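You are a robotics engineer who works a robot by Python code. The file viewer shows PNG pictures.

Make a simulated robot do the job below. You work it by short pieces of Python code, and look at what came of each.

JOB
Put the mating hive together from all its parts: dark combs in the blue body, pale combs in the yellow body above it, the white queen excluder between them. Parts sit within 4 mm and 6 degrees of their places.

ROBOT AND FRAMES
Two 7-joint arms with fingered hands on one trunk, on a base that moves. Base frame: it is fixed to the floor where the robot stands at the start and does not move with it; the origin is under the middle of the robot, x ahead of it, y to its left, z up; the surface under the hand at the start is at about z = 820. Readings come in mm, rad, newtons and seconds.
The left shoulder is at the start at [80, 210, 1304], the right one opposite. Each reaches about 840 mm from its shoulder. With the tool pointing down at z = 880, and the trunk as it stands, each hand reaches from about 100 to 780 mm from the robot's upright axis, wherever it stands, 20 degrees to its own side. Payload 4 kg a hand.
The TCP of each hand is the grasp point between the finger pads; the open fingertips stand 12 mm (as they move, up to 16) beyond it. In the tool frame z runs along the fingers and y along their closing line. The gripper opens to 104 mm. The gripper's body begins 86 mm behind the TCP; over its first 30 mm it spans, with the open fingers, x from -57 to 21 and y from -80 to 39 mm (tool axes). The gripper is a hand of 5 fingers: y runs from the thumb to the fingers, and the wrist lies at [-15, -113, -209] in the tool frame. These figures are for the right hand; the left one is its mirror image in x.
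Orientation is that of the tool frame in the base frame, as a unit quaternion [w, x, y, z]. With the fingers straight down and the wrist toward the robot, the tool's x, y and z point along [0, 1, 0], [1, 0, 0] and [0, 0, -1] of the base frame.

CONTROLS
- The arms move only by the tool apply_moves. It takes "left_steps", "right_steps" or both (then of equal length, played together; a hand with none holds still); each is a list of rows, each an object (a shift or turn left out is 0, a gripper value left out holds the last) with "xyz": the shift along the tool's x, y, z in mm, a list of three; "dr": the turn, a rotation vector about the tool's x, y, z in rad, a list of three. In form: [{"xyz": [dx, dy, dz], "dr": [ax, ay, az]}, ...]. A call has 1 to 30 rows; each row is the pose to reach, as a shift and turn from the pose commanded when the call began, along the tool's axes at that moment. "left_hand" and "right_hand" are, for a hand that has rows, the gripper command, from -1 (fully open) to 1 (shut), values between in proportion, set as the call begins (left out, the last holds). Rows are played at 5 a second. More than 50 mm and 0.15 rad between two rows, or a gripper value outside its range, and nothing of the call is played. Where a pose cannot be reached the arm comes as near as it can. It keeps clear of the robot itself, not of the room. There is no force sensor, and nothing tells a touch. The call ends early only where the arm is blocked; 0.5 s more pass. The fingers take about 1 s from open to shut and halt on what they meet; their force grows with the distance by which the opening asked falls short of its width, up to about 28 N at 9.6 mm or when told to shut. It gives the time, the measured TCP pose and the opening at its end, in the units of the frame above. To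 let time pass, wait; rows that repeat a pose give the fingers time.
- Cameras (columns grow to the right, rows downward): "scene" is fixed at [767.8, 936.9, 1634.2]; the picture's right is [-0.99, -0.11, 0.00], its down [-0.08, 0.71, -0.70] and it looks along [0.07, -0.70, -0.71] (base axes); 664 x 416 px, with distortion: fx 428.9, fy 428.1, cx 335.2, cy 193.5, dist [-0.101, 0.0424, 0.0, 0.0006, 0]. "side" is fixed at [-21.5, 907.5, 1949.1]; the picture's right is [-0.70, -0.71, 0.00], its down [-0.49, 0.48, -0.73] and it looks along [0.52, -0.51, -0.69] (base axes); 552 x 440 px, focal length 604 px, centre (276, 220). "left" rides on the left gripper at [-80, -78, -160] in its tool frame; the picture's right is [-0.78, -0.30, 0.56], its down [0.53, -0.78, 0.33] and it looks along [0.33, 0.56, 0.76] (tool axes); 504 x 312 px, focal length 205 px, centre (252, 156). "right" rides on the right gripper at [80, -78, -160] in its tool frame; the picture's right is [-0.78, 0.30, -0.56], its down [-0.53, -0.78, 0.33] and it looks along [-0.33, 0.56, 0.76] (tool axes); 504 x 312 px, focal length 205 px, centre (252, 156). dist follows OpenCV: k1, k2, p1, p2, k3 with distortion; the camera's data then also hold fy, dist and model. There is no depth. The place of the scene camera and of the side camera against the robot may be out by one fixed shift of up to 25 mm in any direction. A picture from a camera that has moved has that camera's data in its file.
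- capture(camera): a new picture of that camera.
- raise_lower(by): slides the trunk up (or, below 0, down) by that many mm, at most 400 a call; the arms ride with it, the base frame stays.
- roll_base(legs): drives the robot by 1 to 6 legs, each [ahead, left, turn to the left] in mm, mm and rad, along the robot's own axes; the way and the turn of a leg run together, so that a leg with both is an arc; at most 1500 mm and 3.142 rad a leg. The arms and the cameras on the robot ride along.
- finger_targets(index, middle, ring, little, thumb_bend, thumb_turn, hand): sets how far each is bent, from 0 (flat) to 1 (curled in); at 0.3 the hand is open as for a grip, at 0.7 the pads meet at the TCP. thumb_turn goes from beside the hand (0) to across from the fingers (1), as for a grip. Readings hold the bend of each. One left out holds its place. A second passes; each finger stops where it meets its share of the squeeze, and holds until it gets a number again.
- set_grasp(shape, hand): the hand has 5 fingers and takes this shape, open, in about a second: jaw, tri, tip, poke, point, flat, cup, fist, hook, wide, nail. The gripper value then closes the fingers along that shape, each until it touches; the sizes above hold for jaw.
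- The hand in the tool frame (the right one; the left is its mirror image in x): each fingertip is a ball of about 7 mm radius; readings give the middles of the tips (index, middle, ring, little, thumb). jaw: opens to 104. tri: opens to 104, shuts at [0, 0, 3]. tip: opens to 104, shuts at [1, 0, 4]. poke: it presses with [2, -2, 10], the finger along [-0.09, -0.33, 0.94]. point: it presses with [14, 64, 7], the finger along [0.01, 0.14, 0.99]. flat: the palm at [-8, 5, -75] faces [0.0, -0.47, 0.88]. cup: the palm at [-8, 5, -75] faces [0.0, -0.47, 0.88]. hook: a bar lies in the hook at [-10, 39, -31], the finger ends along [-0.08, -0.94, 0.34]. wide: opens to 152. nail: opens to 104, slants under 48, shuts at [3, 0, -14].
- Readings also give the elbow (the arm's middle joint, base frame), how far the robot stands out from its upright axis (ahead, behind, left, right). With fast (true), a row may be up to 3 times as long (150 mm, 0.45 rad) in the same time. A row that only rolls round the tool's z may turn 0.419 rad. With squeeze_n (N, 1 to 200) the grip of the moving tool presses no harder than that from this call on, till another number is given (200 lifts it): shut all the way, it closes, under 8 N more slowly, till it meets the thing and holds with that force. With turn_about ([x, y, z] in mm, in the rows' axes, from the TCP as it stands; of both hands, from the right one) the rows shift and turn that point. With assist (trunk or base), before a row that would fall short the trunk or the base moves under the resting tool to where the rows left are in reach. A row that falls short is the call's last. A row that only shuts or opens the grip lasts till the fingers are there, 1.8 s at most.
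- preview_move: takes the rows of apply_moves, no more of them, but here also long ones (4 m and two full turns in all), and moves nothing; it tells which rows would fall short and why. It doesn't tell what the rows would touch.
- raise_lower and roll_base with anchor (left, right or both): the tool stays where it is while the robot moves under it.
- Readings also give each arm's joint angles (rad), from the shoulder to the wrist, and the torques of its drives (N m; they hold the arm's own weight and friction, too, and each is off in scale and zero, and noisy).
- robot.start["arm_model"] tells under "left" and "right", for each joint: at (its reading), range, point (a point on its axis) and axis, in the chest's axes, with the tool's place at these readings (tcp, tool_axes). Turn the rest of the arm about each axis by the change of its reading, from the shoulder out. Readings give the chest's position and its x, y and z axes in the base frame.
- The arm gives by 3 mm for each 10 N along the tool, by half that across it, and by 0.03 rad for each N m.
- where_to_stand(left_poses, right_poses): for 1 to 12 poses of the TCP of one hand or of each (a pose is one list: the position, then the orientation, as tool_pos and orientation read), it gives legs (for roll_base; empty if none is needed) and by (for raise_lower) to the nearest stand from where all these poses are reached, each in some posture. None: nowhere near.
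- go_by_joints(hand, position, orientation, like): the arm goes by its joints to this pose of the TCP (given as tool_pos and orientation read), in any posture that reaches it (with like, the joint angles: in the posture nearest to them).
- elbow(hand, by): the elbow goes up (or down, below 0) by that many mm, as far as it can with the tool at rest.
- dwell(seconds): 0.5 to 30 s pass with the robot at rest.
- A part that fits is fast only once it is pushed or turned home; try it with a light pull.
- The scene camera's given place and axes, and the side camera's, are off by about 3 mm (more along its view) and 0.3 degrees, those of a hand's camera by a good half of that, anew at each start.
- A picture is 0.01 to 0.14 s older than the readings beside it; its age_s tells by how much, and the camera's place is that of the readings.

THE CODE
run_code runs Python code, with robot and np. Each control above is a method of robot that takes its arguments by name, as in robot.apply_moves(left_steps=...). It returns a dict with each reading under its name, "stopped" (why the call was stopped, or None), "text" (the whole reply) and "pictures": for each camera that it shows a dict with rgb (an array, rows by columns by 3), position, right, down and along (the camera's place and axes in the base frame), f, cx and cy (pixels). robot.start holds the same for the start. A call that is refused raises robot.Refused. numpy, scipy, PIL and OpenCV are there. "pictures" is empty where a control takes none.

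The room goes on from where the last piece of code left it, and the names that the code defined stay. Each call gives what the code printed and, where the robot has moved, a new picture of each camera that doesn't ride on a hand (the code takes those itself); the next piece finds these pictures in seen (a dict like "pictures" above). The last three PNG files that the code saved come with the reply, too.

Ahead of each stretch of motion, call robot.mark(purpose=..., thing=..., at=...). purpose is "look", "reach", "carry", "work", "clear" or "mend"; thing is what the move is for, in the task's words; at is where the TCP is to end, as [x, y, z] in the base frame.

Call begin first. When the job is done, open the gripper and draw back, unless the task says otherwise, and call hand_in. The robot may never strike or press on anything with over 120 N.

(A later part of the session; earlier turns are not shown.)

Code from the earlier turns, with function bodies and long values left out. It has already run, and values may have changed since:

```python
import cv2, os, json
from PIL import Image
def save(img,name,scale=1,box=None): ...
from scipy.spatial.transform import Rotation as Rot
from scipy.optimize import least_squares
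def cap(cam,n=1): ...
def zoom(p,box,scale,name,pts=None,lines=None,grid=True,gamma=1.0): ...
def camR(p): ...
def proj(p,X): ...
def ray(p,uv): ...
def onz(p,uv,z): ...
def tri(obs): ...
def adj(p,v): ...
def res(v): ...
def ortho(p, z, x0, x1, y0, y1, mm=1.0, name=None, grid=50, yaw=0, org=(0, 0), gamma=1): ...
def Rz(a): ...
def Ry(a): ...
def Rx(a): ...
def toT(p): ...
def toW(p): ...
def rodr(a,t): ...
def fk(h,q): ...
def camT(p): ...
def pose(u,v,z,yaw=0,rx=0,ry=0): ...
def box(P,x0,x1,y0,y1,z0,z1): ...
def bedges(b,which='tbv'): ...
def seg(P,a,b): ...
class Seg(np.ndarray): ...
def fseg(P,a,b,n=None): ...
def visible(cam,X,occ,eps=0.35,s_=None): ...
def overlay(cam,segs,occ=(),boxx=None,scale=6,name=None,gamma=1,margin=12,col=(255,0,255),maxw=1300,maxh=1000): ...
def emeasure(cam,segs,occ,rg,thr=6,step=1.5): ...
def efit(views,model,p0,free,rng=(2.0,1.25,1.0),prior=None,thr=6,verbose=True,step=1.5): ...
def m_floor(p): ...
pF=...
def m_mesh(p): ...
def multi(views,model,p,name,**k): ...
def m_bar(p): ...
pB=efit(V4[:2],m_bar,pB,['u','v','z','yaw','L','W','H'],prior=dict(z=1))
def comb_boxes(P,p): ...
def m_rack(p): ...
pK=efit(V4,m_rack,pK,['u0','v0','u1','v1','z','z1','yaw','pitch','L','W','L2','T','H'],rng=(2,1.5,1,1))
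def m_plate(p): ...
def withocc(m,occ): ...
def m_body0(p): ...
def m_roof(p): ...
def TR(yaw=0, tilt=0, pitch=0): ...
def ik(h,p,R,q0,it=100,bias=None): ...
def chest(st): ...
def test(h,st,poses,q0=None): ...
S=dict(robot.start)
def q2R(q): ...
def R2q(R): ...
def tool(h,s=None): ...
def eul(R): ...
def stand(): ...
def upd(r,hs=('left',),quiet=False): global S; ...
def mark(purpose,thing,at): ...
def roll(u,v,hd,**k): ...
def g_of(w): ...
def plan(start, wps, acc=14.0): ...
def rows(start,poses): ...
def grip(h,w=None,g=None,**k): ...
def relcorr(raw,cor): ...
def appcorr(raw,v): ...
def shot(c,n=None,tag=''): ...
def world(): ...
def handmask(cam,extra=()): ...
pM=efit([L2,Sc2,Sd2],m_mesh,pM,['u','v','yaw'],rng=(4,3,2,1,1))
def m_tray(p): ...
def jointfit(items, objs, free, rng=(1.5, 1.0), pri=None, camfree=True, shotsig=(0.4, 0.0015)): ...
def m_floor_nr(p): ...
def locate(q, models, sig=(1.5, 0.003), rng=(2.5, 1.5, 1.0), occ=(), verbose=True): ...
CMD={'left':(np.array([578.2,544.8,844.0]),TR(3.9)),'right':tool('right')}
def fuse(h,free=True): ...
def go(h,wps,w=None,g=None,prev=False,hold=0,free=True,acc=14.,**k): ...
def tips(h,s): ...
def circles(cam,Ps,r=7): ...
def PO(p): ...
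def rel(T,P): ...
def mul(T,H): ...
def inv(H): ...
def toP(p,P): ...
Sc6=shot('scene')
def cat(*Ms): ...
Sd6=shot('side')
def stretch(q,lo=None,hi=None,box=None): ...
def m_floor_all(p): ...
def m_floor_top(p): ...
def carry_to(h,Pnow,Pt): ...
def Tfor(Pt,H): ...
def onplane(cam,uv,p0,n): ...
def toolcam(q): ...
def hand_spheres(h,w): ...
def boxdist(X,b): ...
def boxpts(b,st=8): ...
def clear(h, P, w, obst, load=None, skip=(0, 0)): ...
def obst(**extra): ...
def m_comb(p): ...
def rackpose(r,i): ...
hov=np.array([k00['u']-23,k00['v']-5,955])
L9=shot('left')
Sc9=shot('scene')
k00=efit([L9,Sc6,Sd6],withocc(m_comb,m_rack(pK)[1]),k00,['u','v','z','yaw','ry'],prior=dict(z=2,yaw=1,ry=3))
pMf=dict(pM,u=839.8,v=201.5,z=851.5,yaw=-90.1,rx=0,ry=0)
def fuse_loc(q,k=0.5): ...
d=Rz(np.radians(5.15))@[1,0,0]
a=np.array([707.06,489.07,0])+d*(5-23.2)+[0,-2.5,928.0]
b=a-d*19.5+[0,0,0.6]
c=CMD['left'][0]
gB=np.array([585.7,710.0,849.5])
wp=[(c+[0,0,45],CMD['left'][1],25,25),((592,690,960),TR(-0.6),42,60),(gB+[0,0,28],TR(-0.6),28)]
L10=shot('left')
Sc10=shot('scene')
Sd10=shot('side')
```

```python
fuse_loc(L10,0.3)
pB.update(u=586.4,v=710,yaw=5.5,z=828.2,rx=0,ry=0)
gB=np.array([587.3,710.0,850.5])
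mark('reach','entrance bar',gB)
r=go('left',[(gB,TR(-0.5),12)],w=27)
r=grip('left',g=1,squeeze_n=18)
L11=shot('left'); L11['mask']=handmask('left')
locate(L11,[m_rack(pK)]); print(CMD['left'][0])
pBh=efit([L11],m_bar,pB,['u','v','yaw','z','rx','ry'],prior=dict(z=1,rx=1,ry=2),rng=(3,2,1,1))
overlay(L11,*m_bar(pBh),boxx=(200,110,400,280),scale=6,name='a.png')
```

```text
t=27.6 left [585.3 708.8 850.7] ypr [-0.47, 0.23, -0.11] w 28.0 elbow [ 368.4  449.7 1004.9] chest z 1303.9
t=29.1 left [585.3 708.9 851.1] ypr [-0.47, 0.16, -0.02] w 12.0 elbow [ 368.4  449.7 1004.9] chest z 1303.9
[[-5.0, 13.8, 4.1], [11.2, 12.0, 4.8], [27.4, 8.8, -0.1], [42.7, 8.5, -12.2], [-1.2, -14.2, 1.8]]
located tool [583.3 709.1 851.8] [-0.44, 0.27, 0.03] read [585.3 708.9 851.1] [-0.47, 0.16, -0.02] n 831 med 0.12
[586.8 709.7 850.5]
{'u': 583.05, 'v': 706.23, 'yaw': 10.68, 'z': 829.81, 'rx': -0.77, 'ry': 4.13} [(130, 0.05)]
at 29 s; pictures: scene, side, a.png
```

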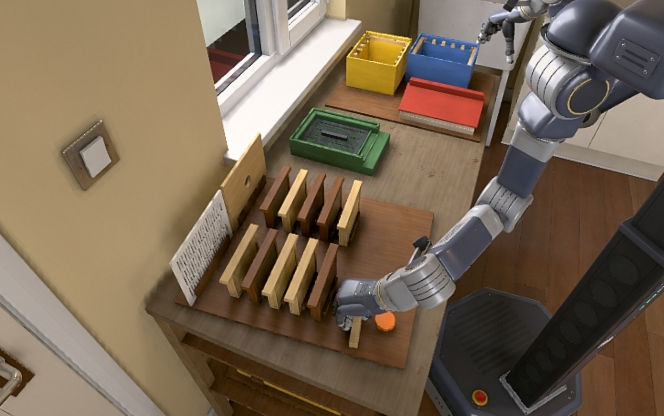

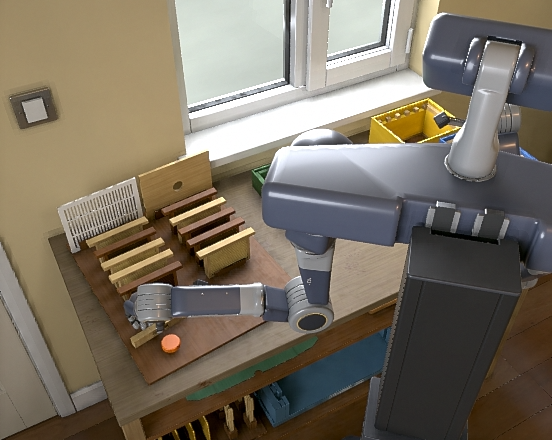

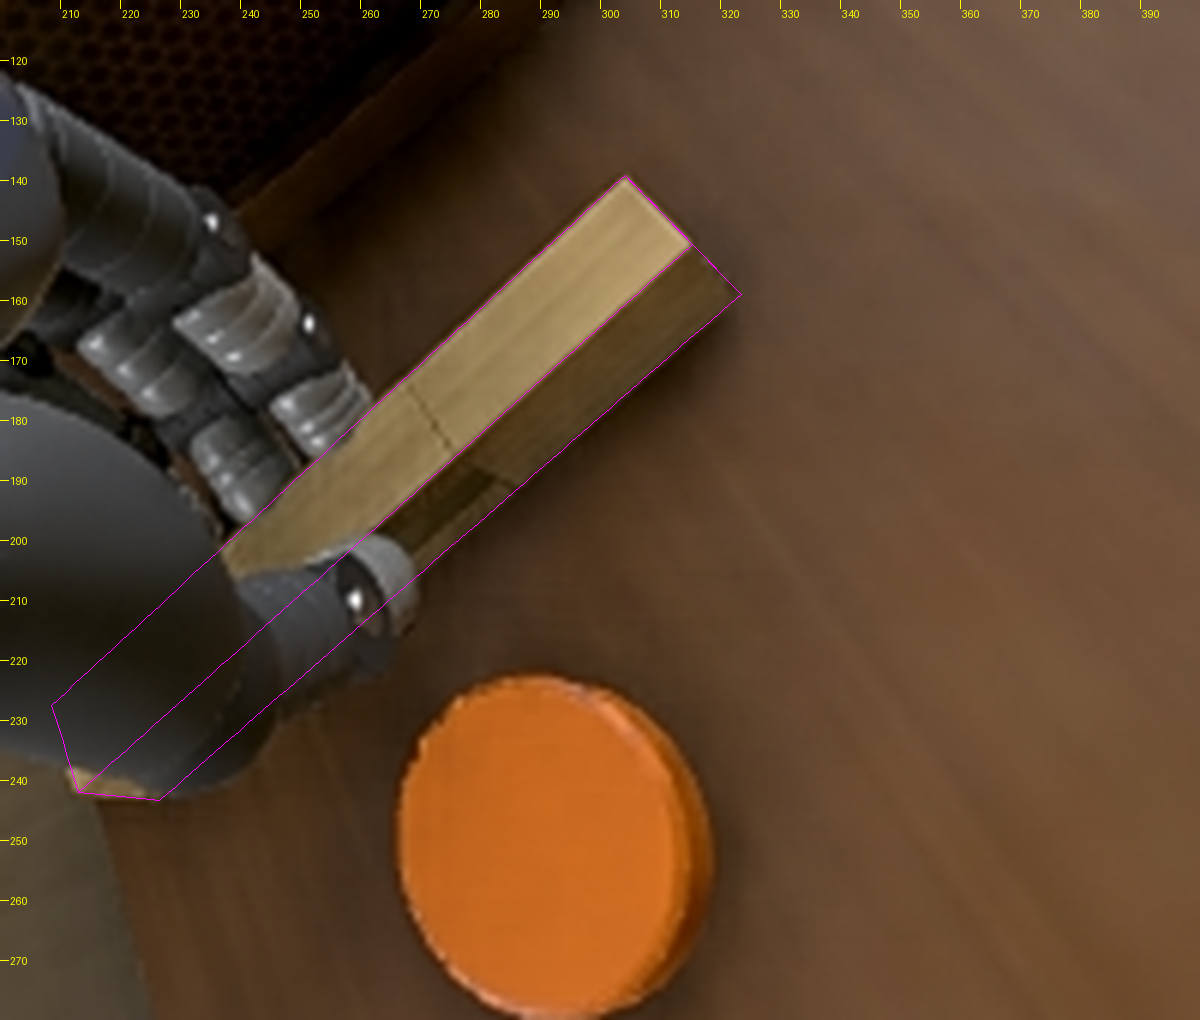

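```python
Hb=rel(L11['tool'],PO(pBh)); print(Hb[0])
def loadboxes(model,p,H): return model(toP(p,H))[1]
tB=pose(737.4,201.9,881,-0.15); Tb=Tfor(tB,Hb); print(Tb[0],eul(Tb[1]))
c=CMD['left'][0]
wp=[(c+[-4,0,70],CMD['left'][1],28,45),((585,330,935),Tb[1],42,110),(Tb[0]+[-8,3,30],Tb[1],42,25),(Tb[0],Tb[1],18)]
clear('left',plan(CMD['left'],wp),14,obst(),load=loadboxes(m_bar,pB,Hb),skip=(1,0))
mark('carry','entrance bar',Tb[0]-[0,0,31])
r=go('left',wp)
L12=shot('left'); L12['mask']=handmask('left'); Sc12=shot('scene')
pBh=toP(pBh,mul(tool('left'),Hb))
def m_floor_L(p):
    s_,occ=m_floor_top(p); return s_+m_floor(p)[0][:-4],occ
locate(L12,[m_floor_L(pF)],occ=m_bar(pBh)[1],sig=(1.5,0.002)); print(CMD['left'][0])
pBh=toP(pBh,mul(L12['tool'],Hb))
pBh=efit([L12],m_bar,pBh,['u','v','yaw','z','rx','ry'],prior=dict(z=1,rx=1,ry=2),rng=(3,2,1,1))
overlay(L12,*cat(m_bar(pBh),m_floor_L(pF)),boxx=(130,20,430,300),scale=3.7,name='a.png',gamma=.8)
overlay(Sc12,*cat(m_bar(pBh),m_floor(pF)),name='b.png',gamma=.8)
```

```text
[-2.9 -0.1 22. ]
[736.6 204.4 903. ] [-11.35, -3.63, 1.58]
18 rows; clearance: {('table', 'load'): (41.2, 1), ('floor', 'hand'): (32.3, 17), ('floor', 'load'): (11.3, 17), ('rack', 'hand'): (31.8, 1), ('plug', 'hand'): (28.0, 1), ('plug', 'load'): (26.2, 1)}
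t=33.3 left [735.8 205.  904.4] ypr [-11.36, -3.57, 1.44] w 9.6 elbow [ 458.8  490.4 1027.7] chest z 1304.4
located tool [735.6 204.1 904.2] [-11.44, -3.44, 1.48] read [735.8 205.  904.4] [-11.36, -3.57, 1.44] n 669 med 0.23
[736.4 204.6 903.4]
{'u': 734.9, 'v': 202.98, 'yaw': -0.5, 'z': 883.0, 'rx': -0.12, 'ry': -0.36} [(132, 0.07)]
at 33 s; pictures: scene, side, a.png, b.png
```

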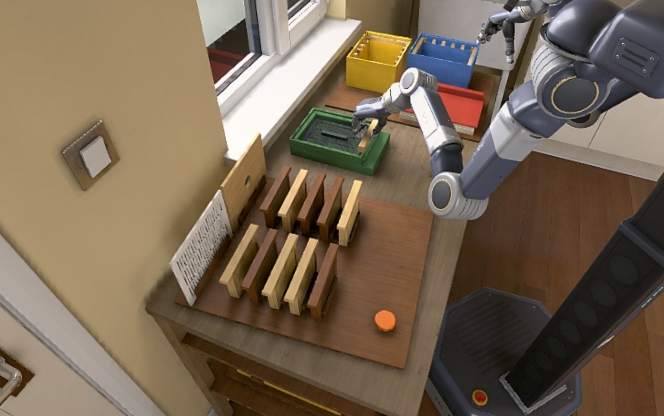

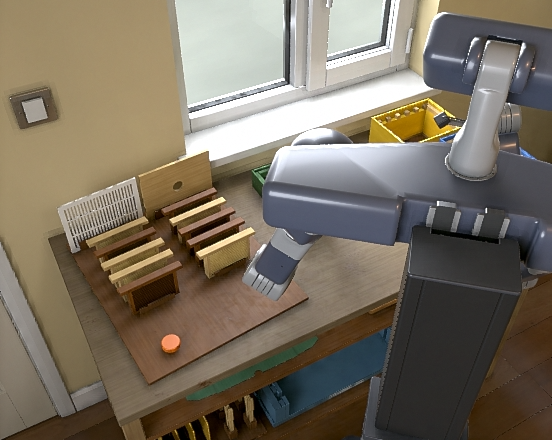

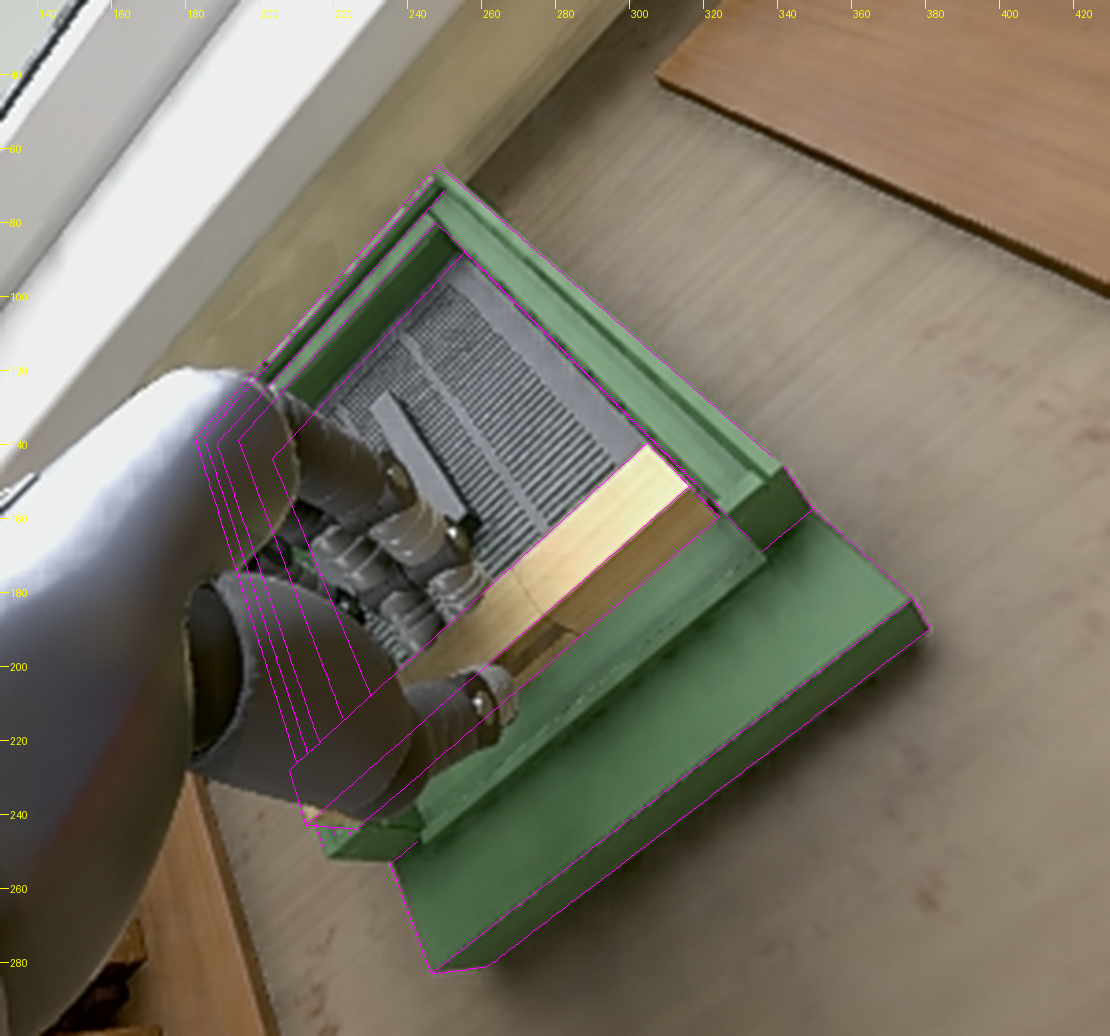

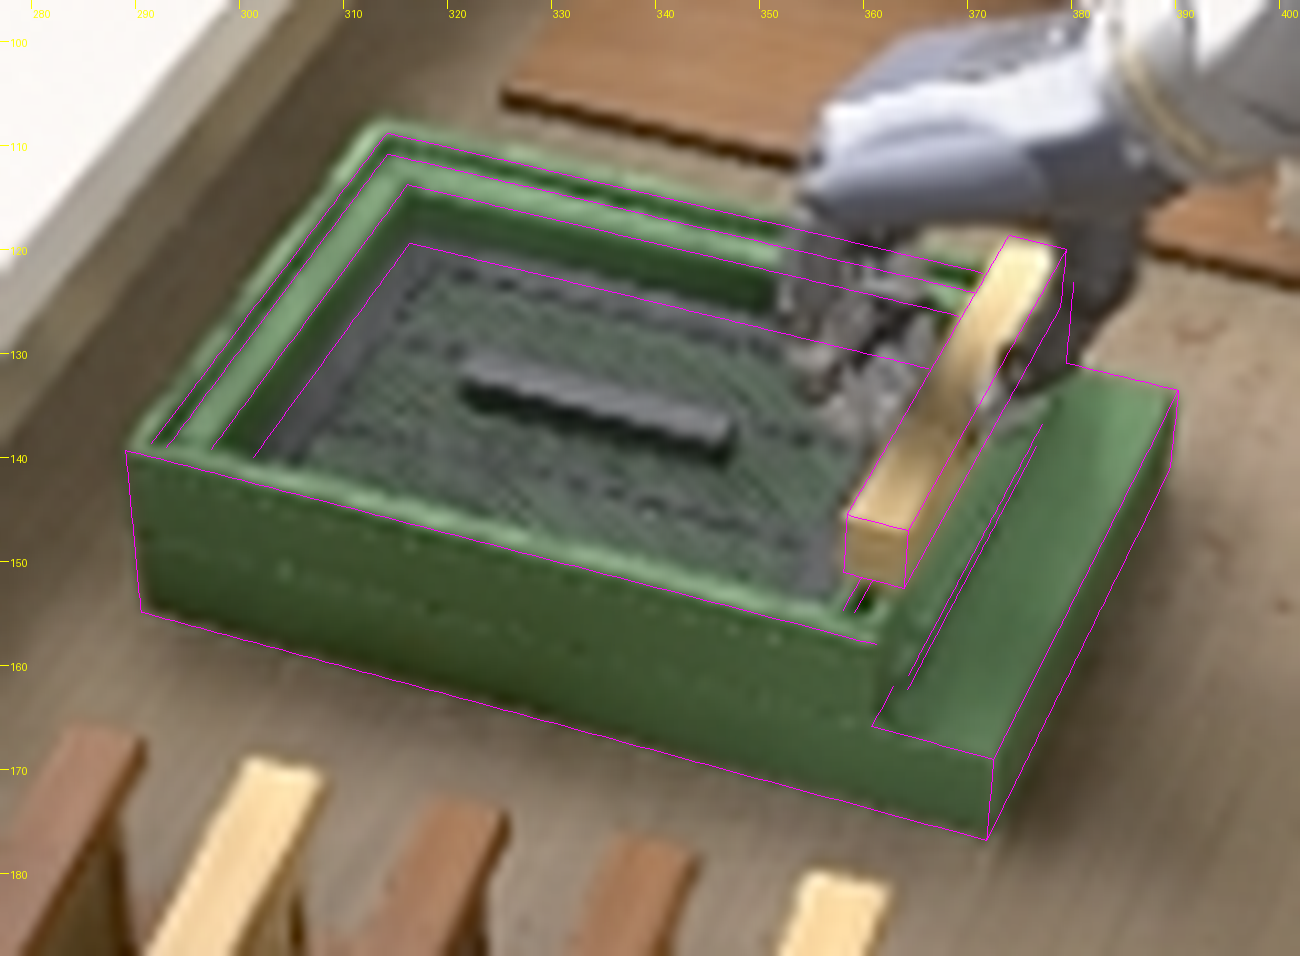

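```python
Sc12['w']=0.7
pBh=efit([L12,Sc12],m_bar,pBh,['u','v','yaw','z','rx','ry'],prior=dict(z=1,rx=1,ry=2),rng=(1.5,1,1))
Pn=PO(pBh); Hc=rel(CMD['left'],Pn); Hb=rel(L12['tool'],Pn)
a=Tfor(pose(737.3,201.9,879,-0.15),Hc); b=Tfor(pose(737.3,201.9,861,-0.15),Hc)
r=go('left',[(*a,6,2),(*b,7)],free=False)
L13=shot('left'); L13['mask']=handmask('left'); Sc13=shot('scene')
pBh=toP(pBh,mul(tool('left'),Hb))
locate(L13,[m_floor_L(pF)],occ=m_bar(pBh)[1],sig=(1.5,0.002)); print(CMD['left'][0],S['left_joint torques'],L12['S']['left_joint torques'])
pBh=toP(pBh,mul(L13['tool'],Hb))
pBh=efit([L13,Sc13],withocc(m_bar,m_floor(pF)[1]),pBh,['u','v','yaw','z','rx','ry'],prior=dict(z=1,rx=1,ry=2),rng=(2,1,1))
overlay(L13,*cat(m_bar(pBh),m_floor(pF)),boxx=(190,110,400,290),scale=5.5,name='a.png',gamma=.8)
```

```text
{'u': 735.28, 'v': 202.93, 'yaw': -0.62, 'z': 882.34, 'rx': -0.32, 'ry': -0.29} [(131, 0.07), (56, 0.13)]
t=34.5 left [740.4 202.  889.1] ypr [-10.96, -3.98, 1.86] w 10.2 elbow [ 459.   483.6 1027.5] chest z 1304.2
located tool [740.4 202.2 889.4] [-11.05, -3.76, 1.97] read [740.4 202.  889.1] [-10.96, -3.98, 1.86] n 720 med 0.21
[738.5 203.4 882. ] [-0.81, 4.48, 1.28, 2.0, 0.14, 0.03, 0.01] [0.25, 7.21, 2.45, 7.31, -0.61, 0.74, -0.04]
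{'u': 741.76, 'v': 202.51, 'yaw': -2.22, 'z': 865.27, 'rx': 3.71, 'ry': 0.92} [(129, 0.1), (51, 0.27)]
at 35 s; pictures: scene, side, a.png
```

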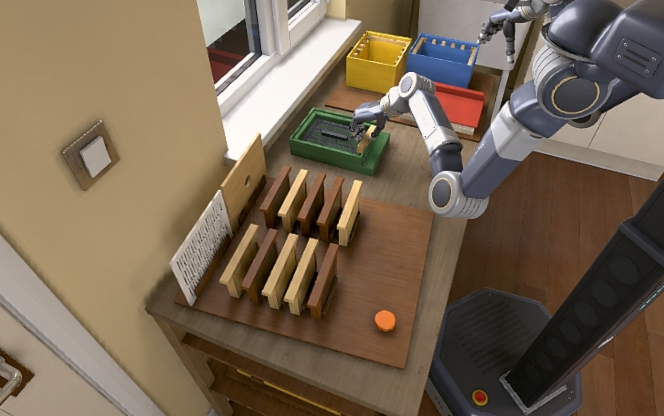

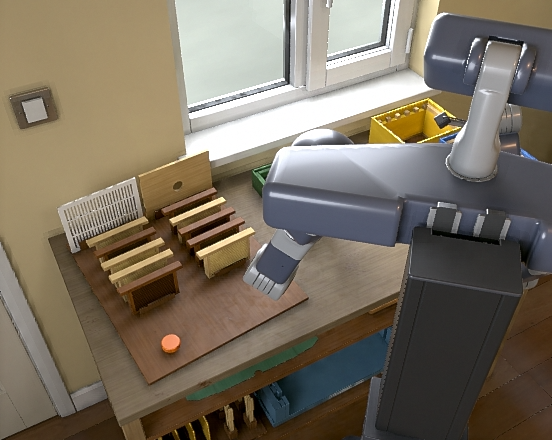

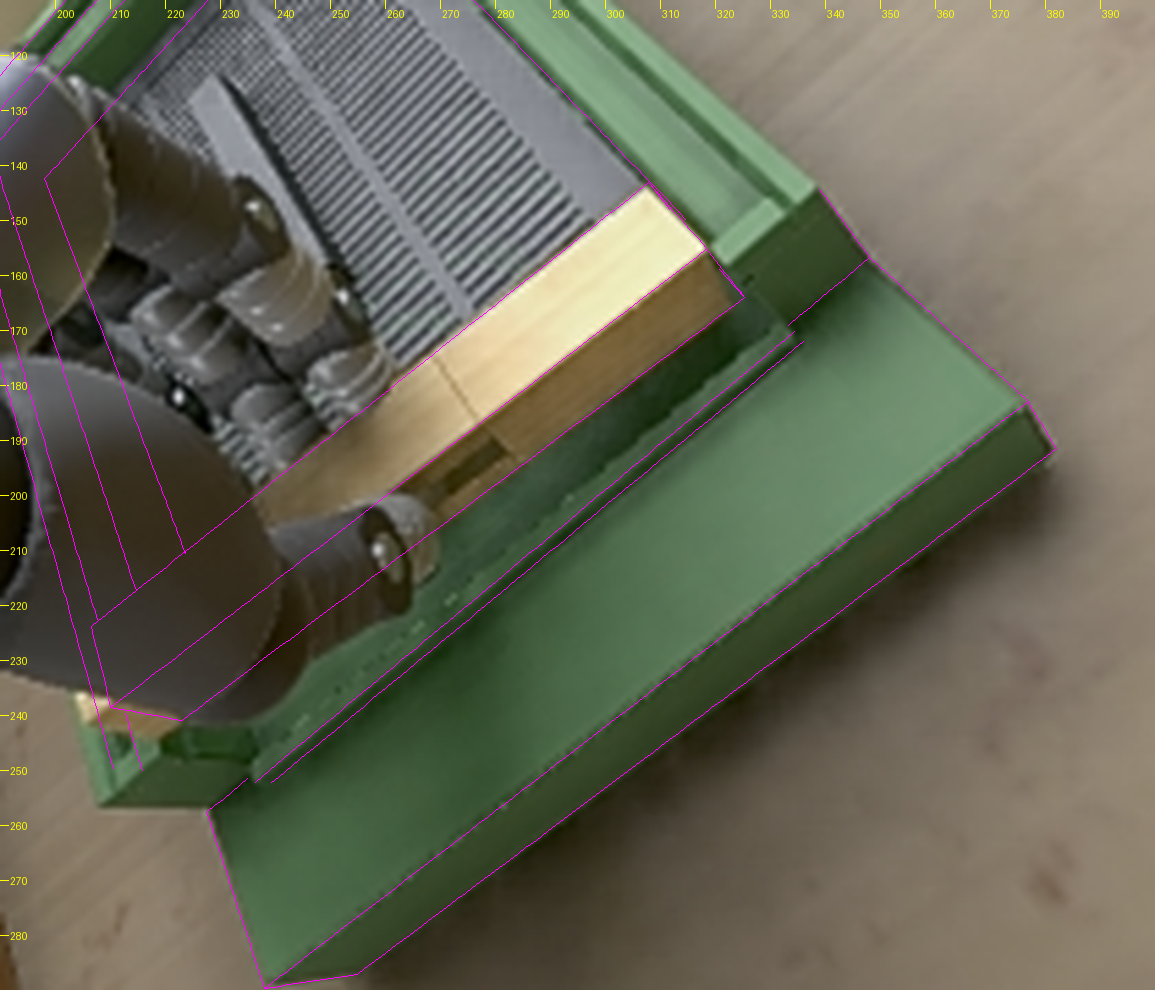

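```python
L13=dict(L13); 
m=handmask('left'); m[236:262,198:230]=False
mm=np.zeros((312,504),np.uint8); cv2.fillPoly(mm,[np.array([(190,228),(205,235),(225,240),(240,240),(240,200),(190,200)],np.int32)],1); m|=mm>0
L13['mask']=m
q=dict(pBh,z=868,v=204,rx=3)
q=efit([L13,Sc13],m_bar,q,['u','v','yaw','z','rx','ry'],prior=dict(z=1.5,rx=2,ry=2),rng=(2,1,1))
a=overlay(L13,*cat(m_bar(q),m_floor_all(pF)),boxx=(190,222,250,267),scale=11,gamma=.7); b=zoom(L13,(190,222,250,267),11,None,gamma=.7)
c_=overlay(L13,*cat(m_bar(q),m_floor_all(pF)),boxx=(290,132,350,177),scale=11,gamma=.7); d_=zoom(L13,(290,132,350,177),11,None,gamma=.7)
def grid(ims,name,cols=2):
    w=max(i.width for i in ims); h=max(i.height for i in ims); out=Image.new('RGB',(w*cols,h*((len(ims)+cols-1)//cols)))
    for i,im in enumerate(ims): out.paste(im,(w*(i%cols),h*(i//cols)))
    out.save(name)
grid([a,b,c_,d_],'a.png')
grid([overlay(Sc13,*cat(m_bar(q),m_floor(pF)),boxx=(345,118,395,170),scale=13,gamma=.7),zoom(Sc13,(345,118,395,170),13,None,gamma=.7)],'b.png')
```

```text
{'u': 742.43, 'v': 202.56, 'yaw': -2.5, 'z': 864.14, 'rx': 3.36, 'ry': 1.07} [(129, 0.06), (52, 0.39)]
at 35 s; pictures: a.png, b.png
```

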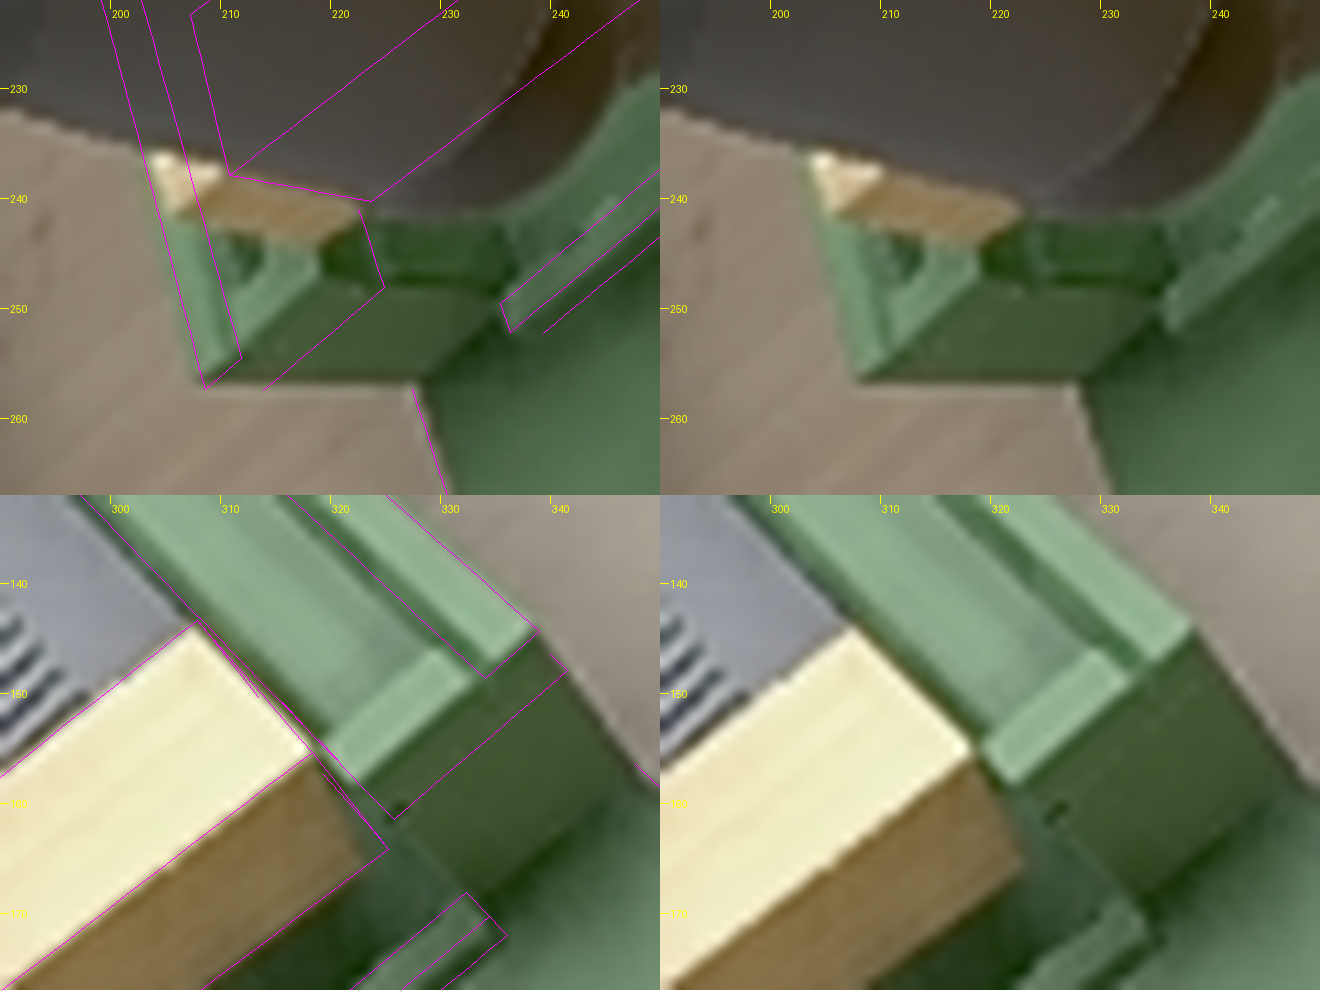

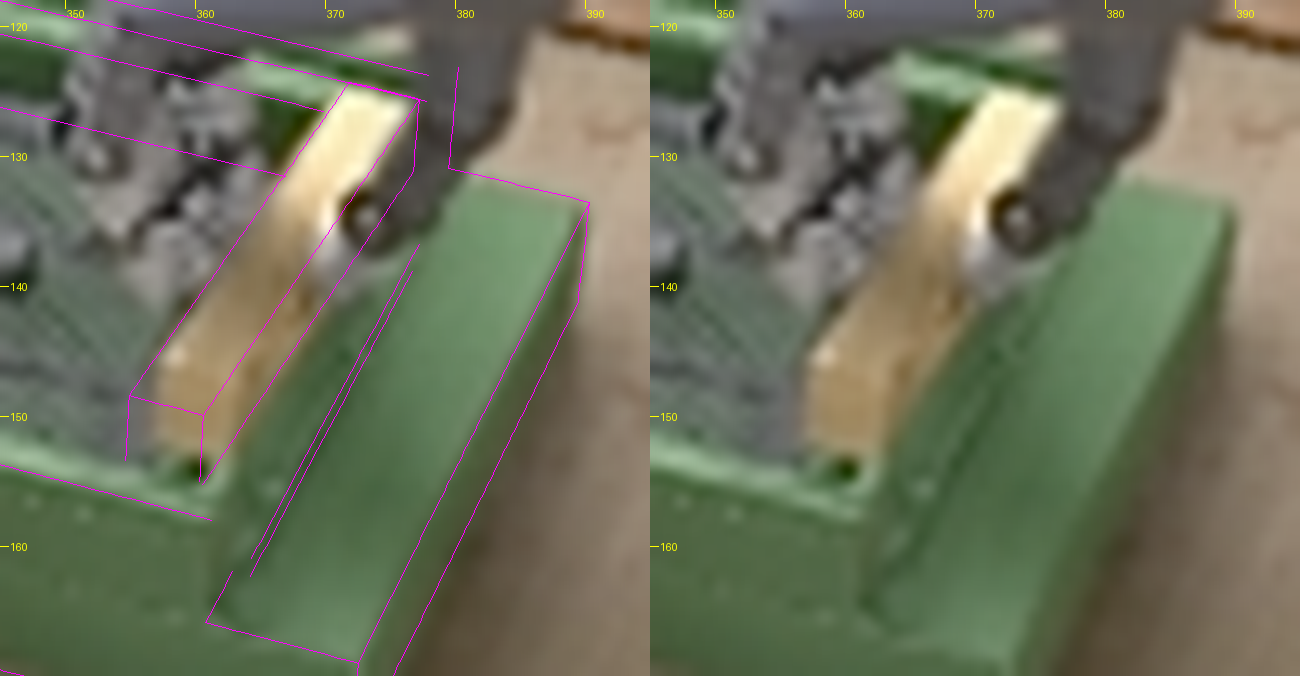

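```python
def pfit(obs,p,free,pri=None):
    pri=pri or {}
    def rs(x):
        q=dict(p); q.update(zip(free,x)); P=PO(q)
        return np.concatenate([(proj(c,P[0]+P[1]@np.array(X(q) if callable(X) else X,float))[0]-uv)/0.5 for c,X,uv in obs]+[[(q[k]-p[k])/pri.get(k,30) for k in free]])
    s_=least_squares(rs,[p[k] for k in free]); q=dict(p); q.update(zip(free,[float(x) for x in s_.x])); print({k:round(q[k],2) for k in free},np.round(s_.fun[:2*len(obs)]*.5,1)); return q
f=lambda a,b,c:(lambda q:(a*q['W']/2,b*q['L']/2,c*q['H']))
q=pfit([(L13,f(1,-1,1),(307.5,143.6)),(L13,f(-1,-1,1),(318.3,155)),(L13,f(-1,-1,0),(323.3,165.5)),(L13,f(-1,1,1),(205.3,241.3)),(L13,f(-1,1,0),(218.5,244.3)),
 (Sc13,f(1,1,1),(356.7,146)),(Sc13,f(1,-1,1),(371.3,124.7)),(Sc13,f(-1,-1,1),(376.5,125.7)),(Sc13,f(1,1,0),(357,152))],pBh,['u','v','z','yaw','rx','ry','L'],dict(L=2))
q=efit([L13,Sc13],m_bar,q,['u','v','yaw','z','rx','ry'],prior=dict(z=1.5,rx=2,ry=2),rng=(1,1))
P=PO(q); print([P[0]+P[1]@np.array(f(*k)(q)) for k in[(-1,1,0),(-1,-1,0),(-1,-1,1),(1,1,0)]])
for uv,z in [((218.8,247.5),877),((208,256.5),877),((321.8,158),877),((338,144),877),((236,252.3),848.5),((227.7,256.8),848.5),((333.5,173),848.5),((332,168),848.5)]: print(uv,onz(L13,uv,z))
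grid([overlay(L13,*cat(m_bar(q),m_floor_all(pF)),boxx=(190,222,250,267),scale=11,gamma=.7),overlay(L13,*cat(m_bar(q),m_floor_all(pF)),boxx=(290,132,350,177),scale=11,gamma=.7),overlay(Sc13,*cat(m_bar(q),m_floor(pF)),boxx=(345,118,395,170),scale=10,gamma=.7)],'a.png')
```

```text
{'u': 740.24, 'v': 203.88, 'z': 868.62, 'yaw': 0.52, 'rx': 8.5, 'ry': 1.4, 'L': 131.97} [-0.3  0.3 -0.1  0.   0.4 -0.4  0.2 -0.2 -0.3  0.2  0.3 -0.1  0.1  0.1  0.3  0.3 -0.5  0. ]
{'u': 739.82, 'v': 203.74, 'yaw': 0.62, 'z': 869.09, 'rx': 8.91, 'ry': 0.61} [(138, 0.05), (47, 0.18)]
[array([730.8, 268.8, 879.4]), array([732. , 138.5, 859. ]), array([732.3, 135.4, 878.4]), array([747.6, 269. , 879.2])]
(218.8, 247.5) [729.4 270.8 877. ]
(208, 256.5) [729.8 287.8 877. ]
(321.8, 158) [729.  135.2 877. ]
(338, 144) [728.9 117.6 877. ]
(236, 252.3) [726.8 273.7 848.5]
(227.7, 256.8) [729.1 286.5 848.5]
(333.5, 173) [724.8 137.3 848.5]
(332, 168) [729.7 135.  848.5]
at 35 s; pictures: a.png
```

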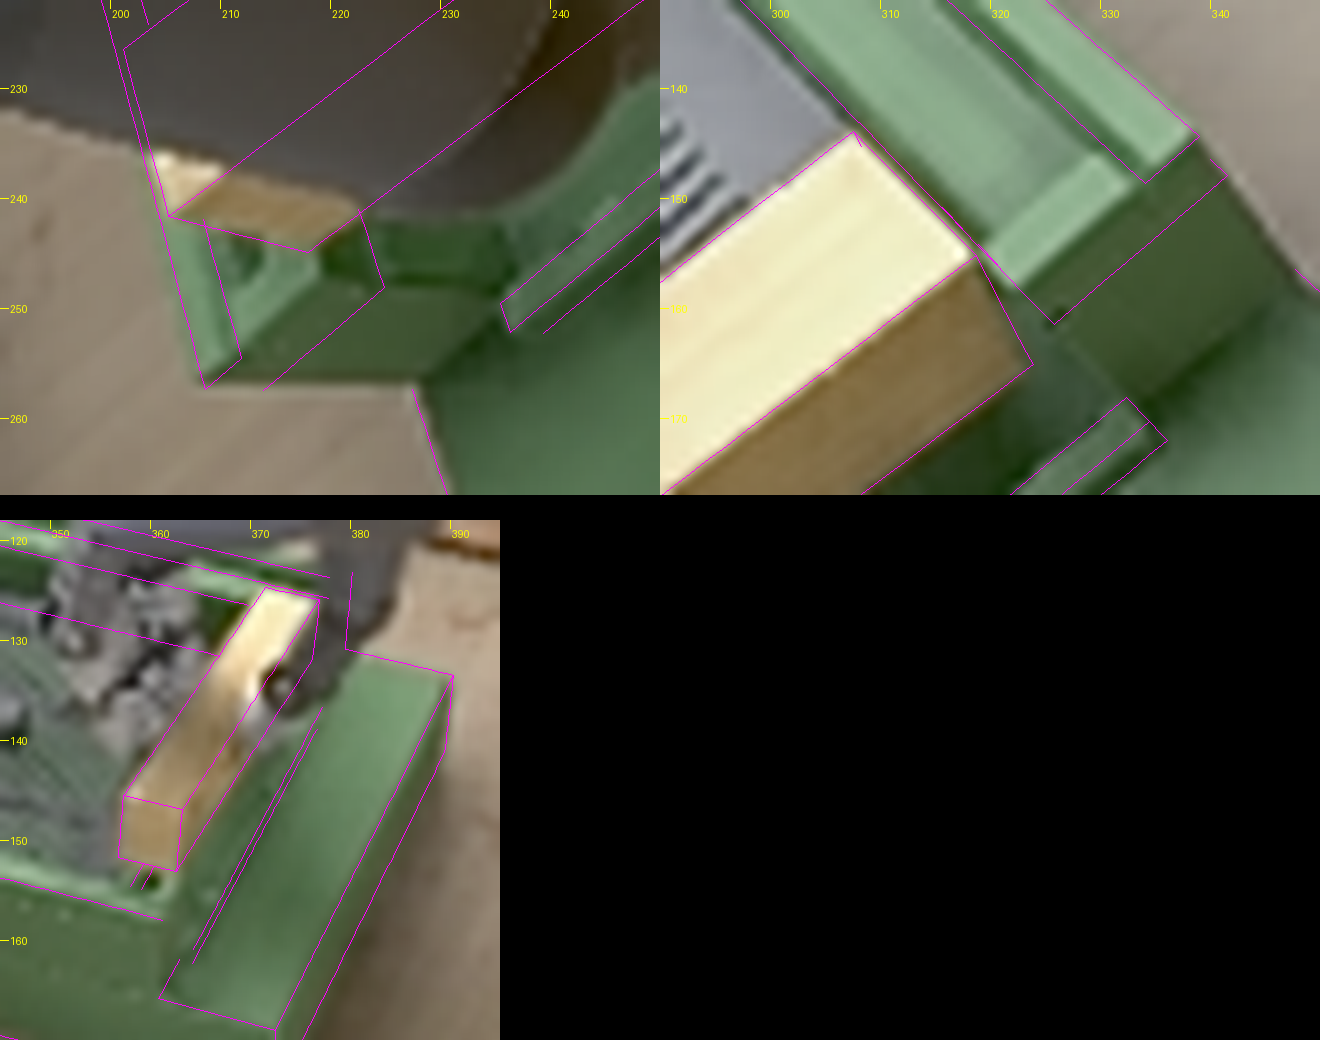

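```python
pBh=q; Hb=rel(L13['tool'],PO(pBh))
c,Rc=CMD['left']
mark('mend','entrance bar',c+[3,0,12])
r=go('left',[(c+[2,0,12],Rc,6)],free=False)
def measure_bar():
    global pBh,Hb,Lq,Sq
    Lq=shot('left'); Lq['mask']=m; Sq=shot('scene'); Sq['w']=.7
    pBh=toP(pBh,mul(tool('left'),Hb))
    locate(Lq,[m_floor_L(pF)],occ=m_bar(pBh)[1],sig=(1.5,0.002)); print(CMD['left'][0],S['left_joint torques'],S['left_fingertips'])
    pBh=toP(pBh,mul(Lq['tool'],Hb))
    pBh=efit([Lq,Sq],withocc(m_bar,m_floor(pF)[1]),pBh,['u','v','yaw','z','rx','ry'],prior=dict(z=1.5,rx=2,ry=2),rng=(2,1.5,1,1)); Hb=rel(Lq['tool'],PO(pBh))
    M=cat(m_bar(pBh),m_floor_all(pF))
    grid([overlay(Lq,*M,boxx=(190,222,250,267),scale=11,gamma=.7),overlay(Lq,*M,boxx=(290,132,350,177),scale=11,gamma=.7),overlay(Sq,*cat(m_bar(pBh),m_floor(pF)),boxx=(345,118,395,170),scale=9.5,gamma=.7),zoom(Lq,(190,120,360,270),3.3,None,gamma=.7)],'a.png')
measure_bar()
```

```text
t=35.5 left [741.3 203.4 894.1] ypr [-10.85, -3.34, 1.71] w 10.0 elbow [ 461.1  484.4 1031.2] chest z 1303.2
located tool [740.8 203.4 894.8] [-10.95, -3.15, 1.83] read [741.3 203.4 894.1] [-10.85, -3.34, 1.71] n 729 med 0.24
[740.5 203.4 894. ] [0.19, 7.42, 2.63, 7.3, -0.55, 0.69, -0.05] [[-5.5, 12.5, 4.4], [11.6, 10.5, 3.1], [27.5, 7.8, 0.2], [42.7, 8.5, -12.2], [-1.0, -14.1, 3.0]]
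{'u': 741.07, 'v': 205.02, 'yaw': -0.29, 'z': 872.82, 'rx': 8.41, 'ry': 0.27} [(135, 0.08), (50, 0.19)]
at 35 s; pictures: scene, side, a.png
```

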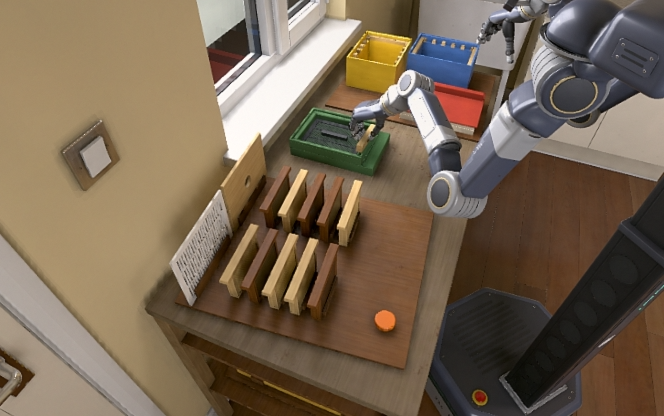

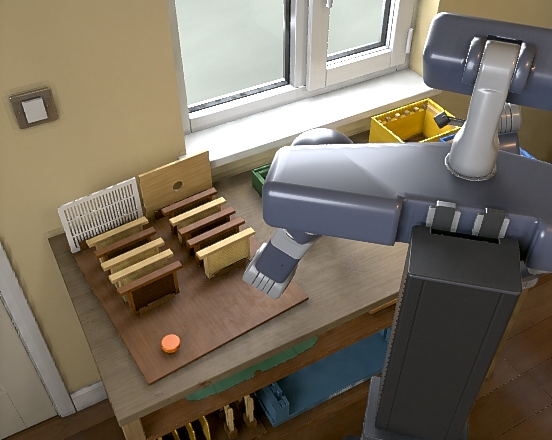

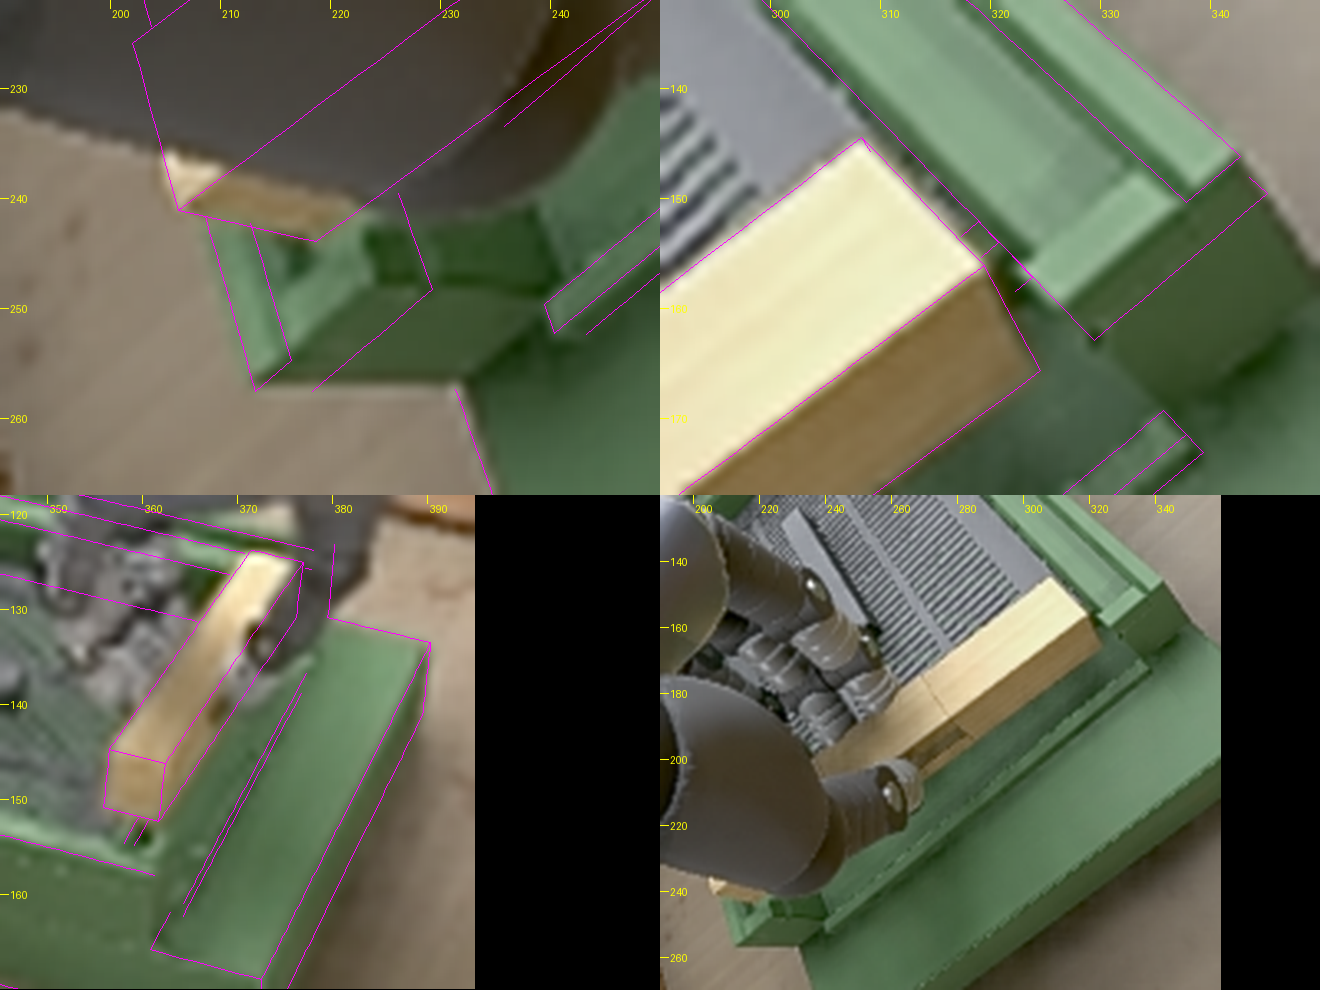

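```python
Hc=rel(CMD['left'],PO(pBh))
def bar_rb(u,v,z,rx):
    P=pose(0,0,0,-0.15,rx); return (np.array([u,v,z])+P[1]@[0,66,0],P[1])
mark('mend','entrance bar',Tfor(bar_rb(743.5,135.3,861.5,0),Hc)[0])
r=go('left',[(*Tfor(bar_rb(743.5,135.6,864,5),Hc),7,1),(*Tfor(bar_rb(743.5,135.2,861.5,0),Hc),7)],free=False)
measure_bar()
```

```text
t=37.5 left [743.8 201.6 881.7] ypr [-10.22, -5.31, -6.44] w 10.8 elbow [ 430.3  496.2 1018.9] chest z 1303.2
located tool [743.9 200.7 882.8] [-10.36, -5.08, -6.36] read [743.8 201.6 881.7] [-10.22, -5.31, -6.44] n 760 med 0.19
[743.  202.7 882.7] [0.05, 6.68, 2.23, 7.57, -0.48, 0.88, -0.02] [[-5.5, 12.9, 3.7], [11.6, 10.5, 3.1], [29.1, 8.8, -0.4], [42.7, 8.5, -12.2], [-0.4, -13.9, 2.8]]
{'u': 743.19, 'v': 201.12, 'yaw': -2.16, 'z': 863.59, 'rx': -2.33, 'ry': -1.56} [(131, 0.06), (51, 0.17)]
at 37 s; pictures: scene, side, a.png
```

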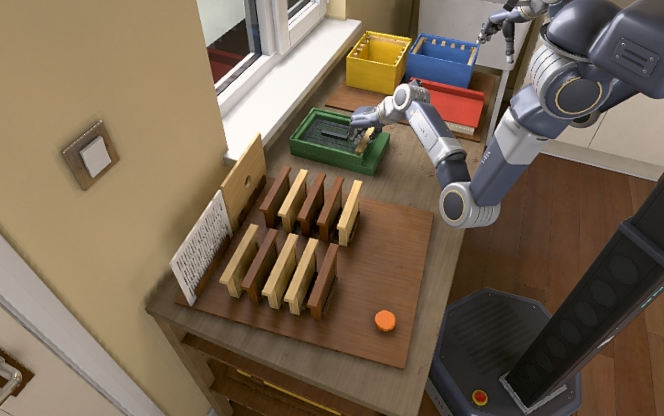

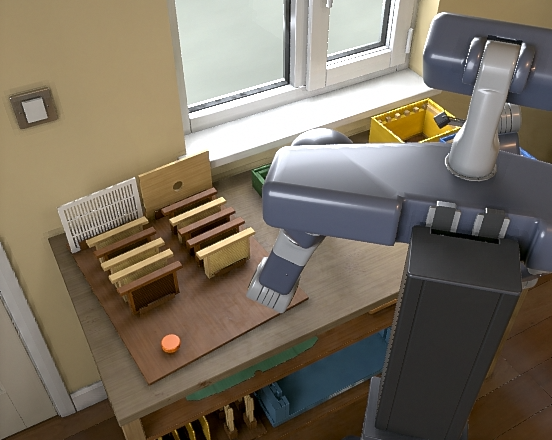

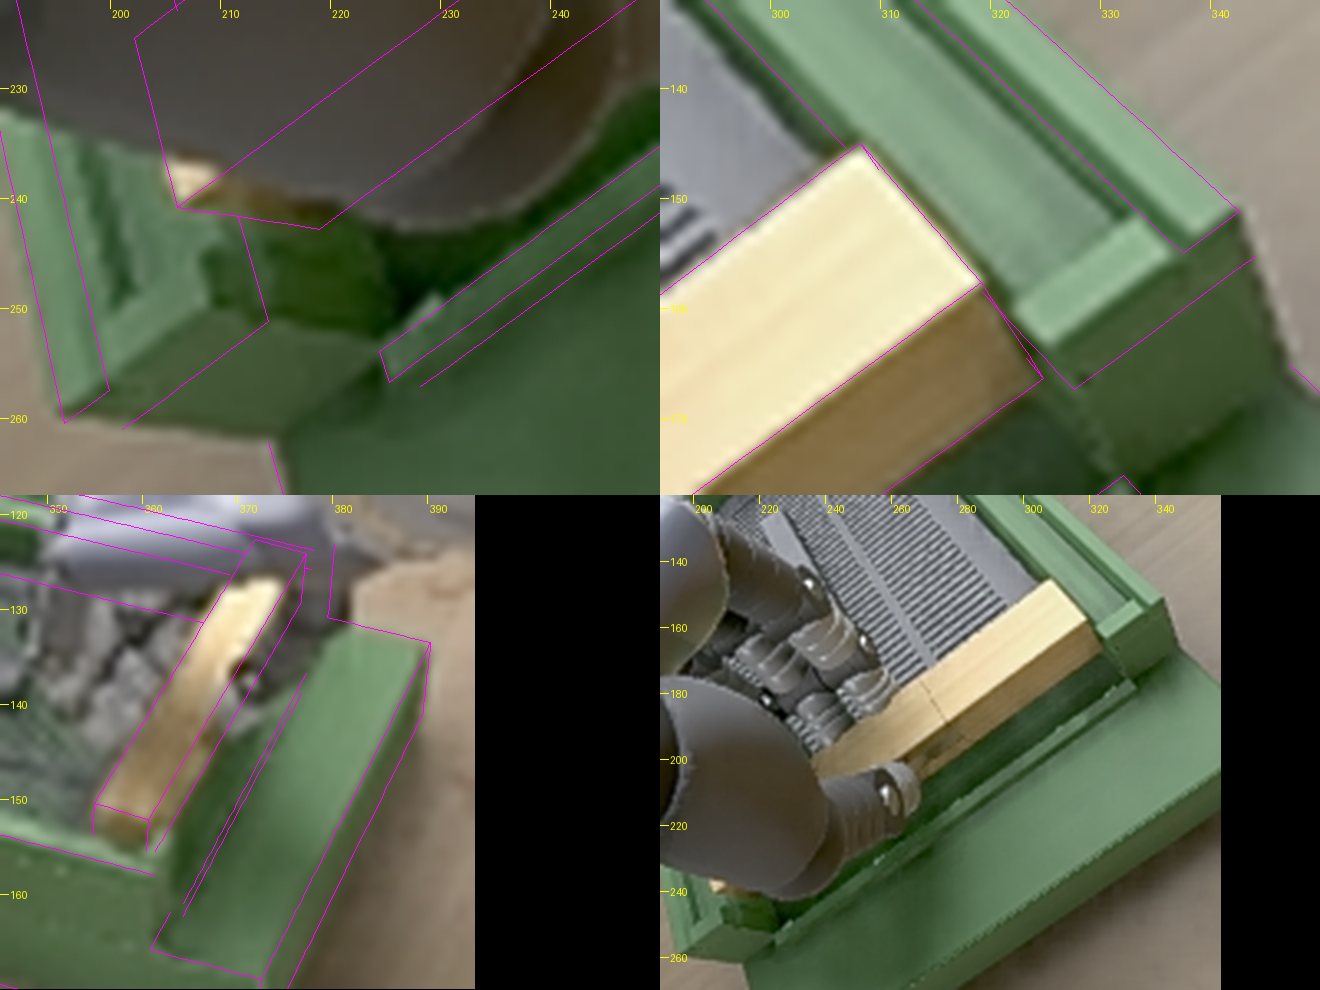

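```python
Hc=rel(CMD['left'],PO(pBh))
T1=Tfor(pose(738,202.1,860.5,-0.8,-0.8,-0.5),Hc)
mark('carry','entrance bar',T1[0]-[0,0,11])
r=go('left',[(*T1,5)],free=False)
measure_bar()
```

```text
t=38.4 left [738.8 203.3 880.1] ypr [-8.9, -4.1, -5.08] w 10.9 elbow [ 432.7  490.8 1019.6] chest z 1303.2
located tool [738.8 203.3 881. ] [-9.01, -3.83, -5.01] read [738.8 203.3 880.1] [-8.9, -4.1, -5.08] n 759 med 0.18
[738.2 203.2 879.7] [-0.35, 6.84, 2.09, 7.69, -0.48, 0.69, 0.04] [[-5.4, 12.2, 2.4], [11.6, 10.5, 3.1], [29.1, 8.8, -0.4], [42.7, 8.5, -12.2], [-0.4, -13.9, 2.8]]
{'u': 738.51, 'v': 202.17, 'yaw': -0.34, 'z': 859.61, 'rx': -0.0, 'ry': -0.12} [(133, 0.05), (48, 0.12)]
at 38 s; pictures: scene, side, a.png
```

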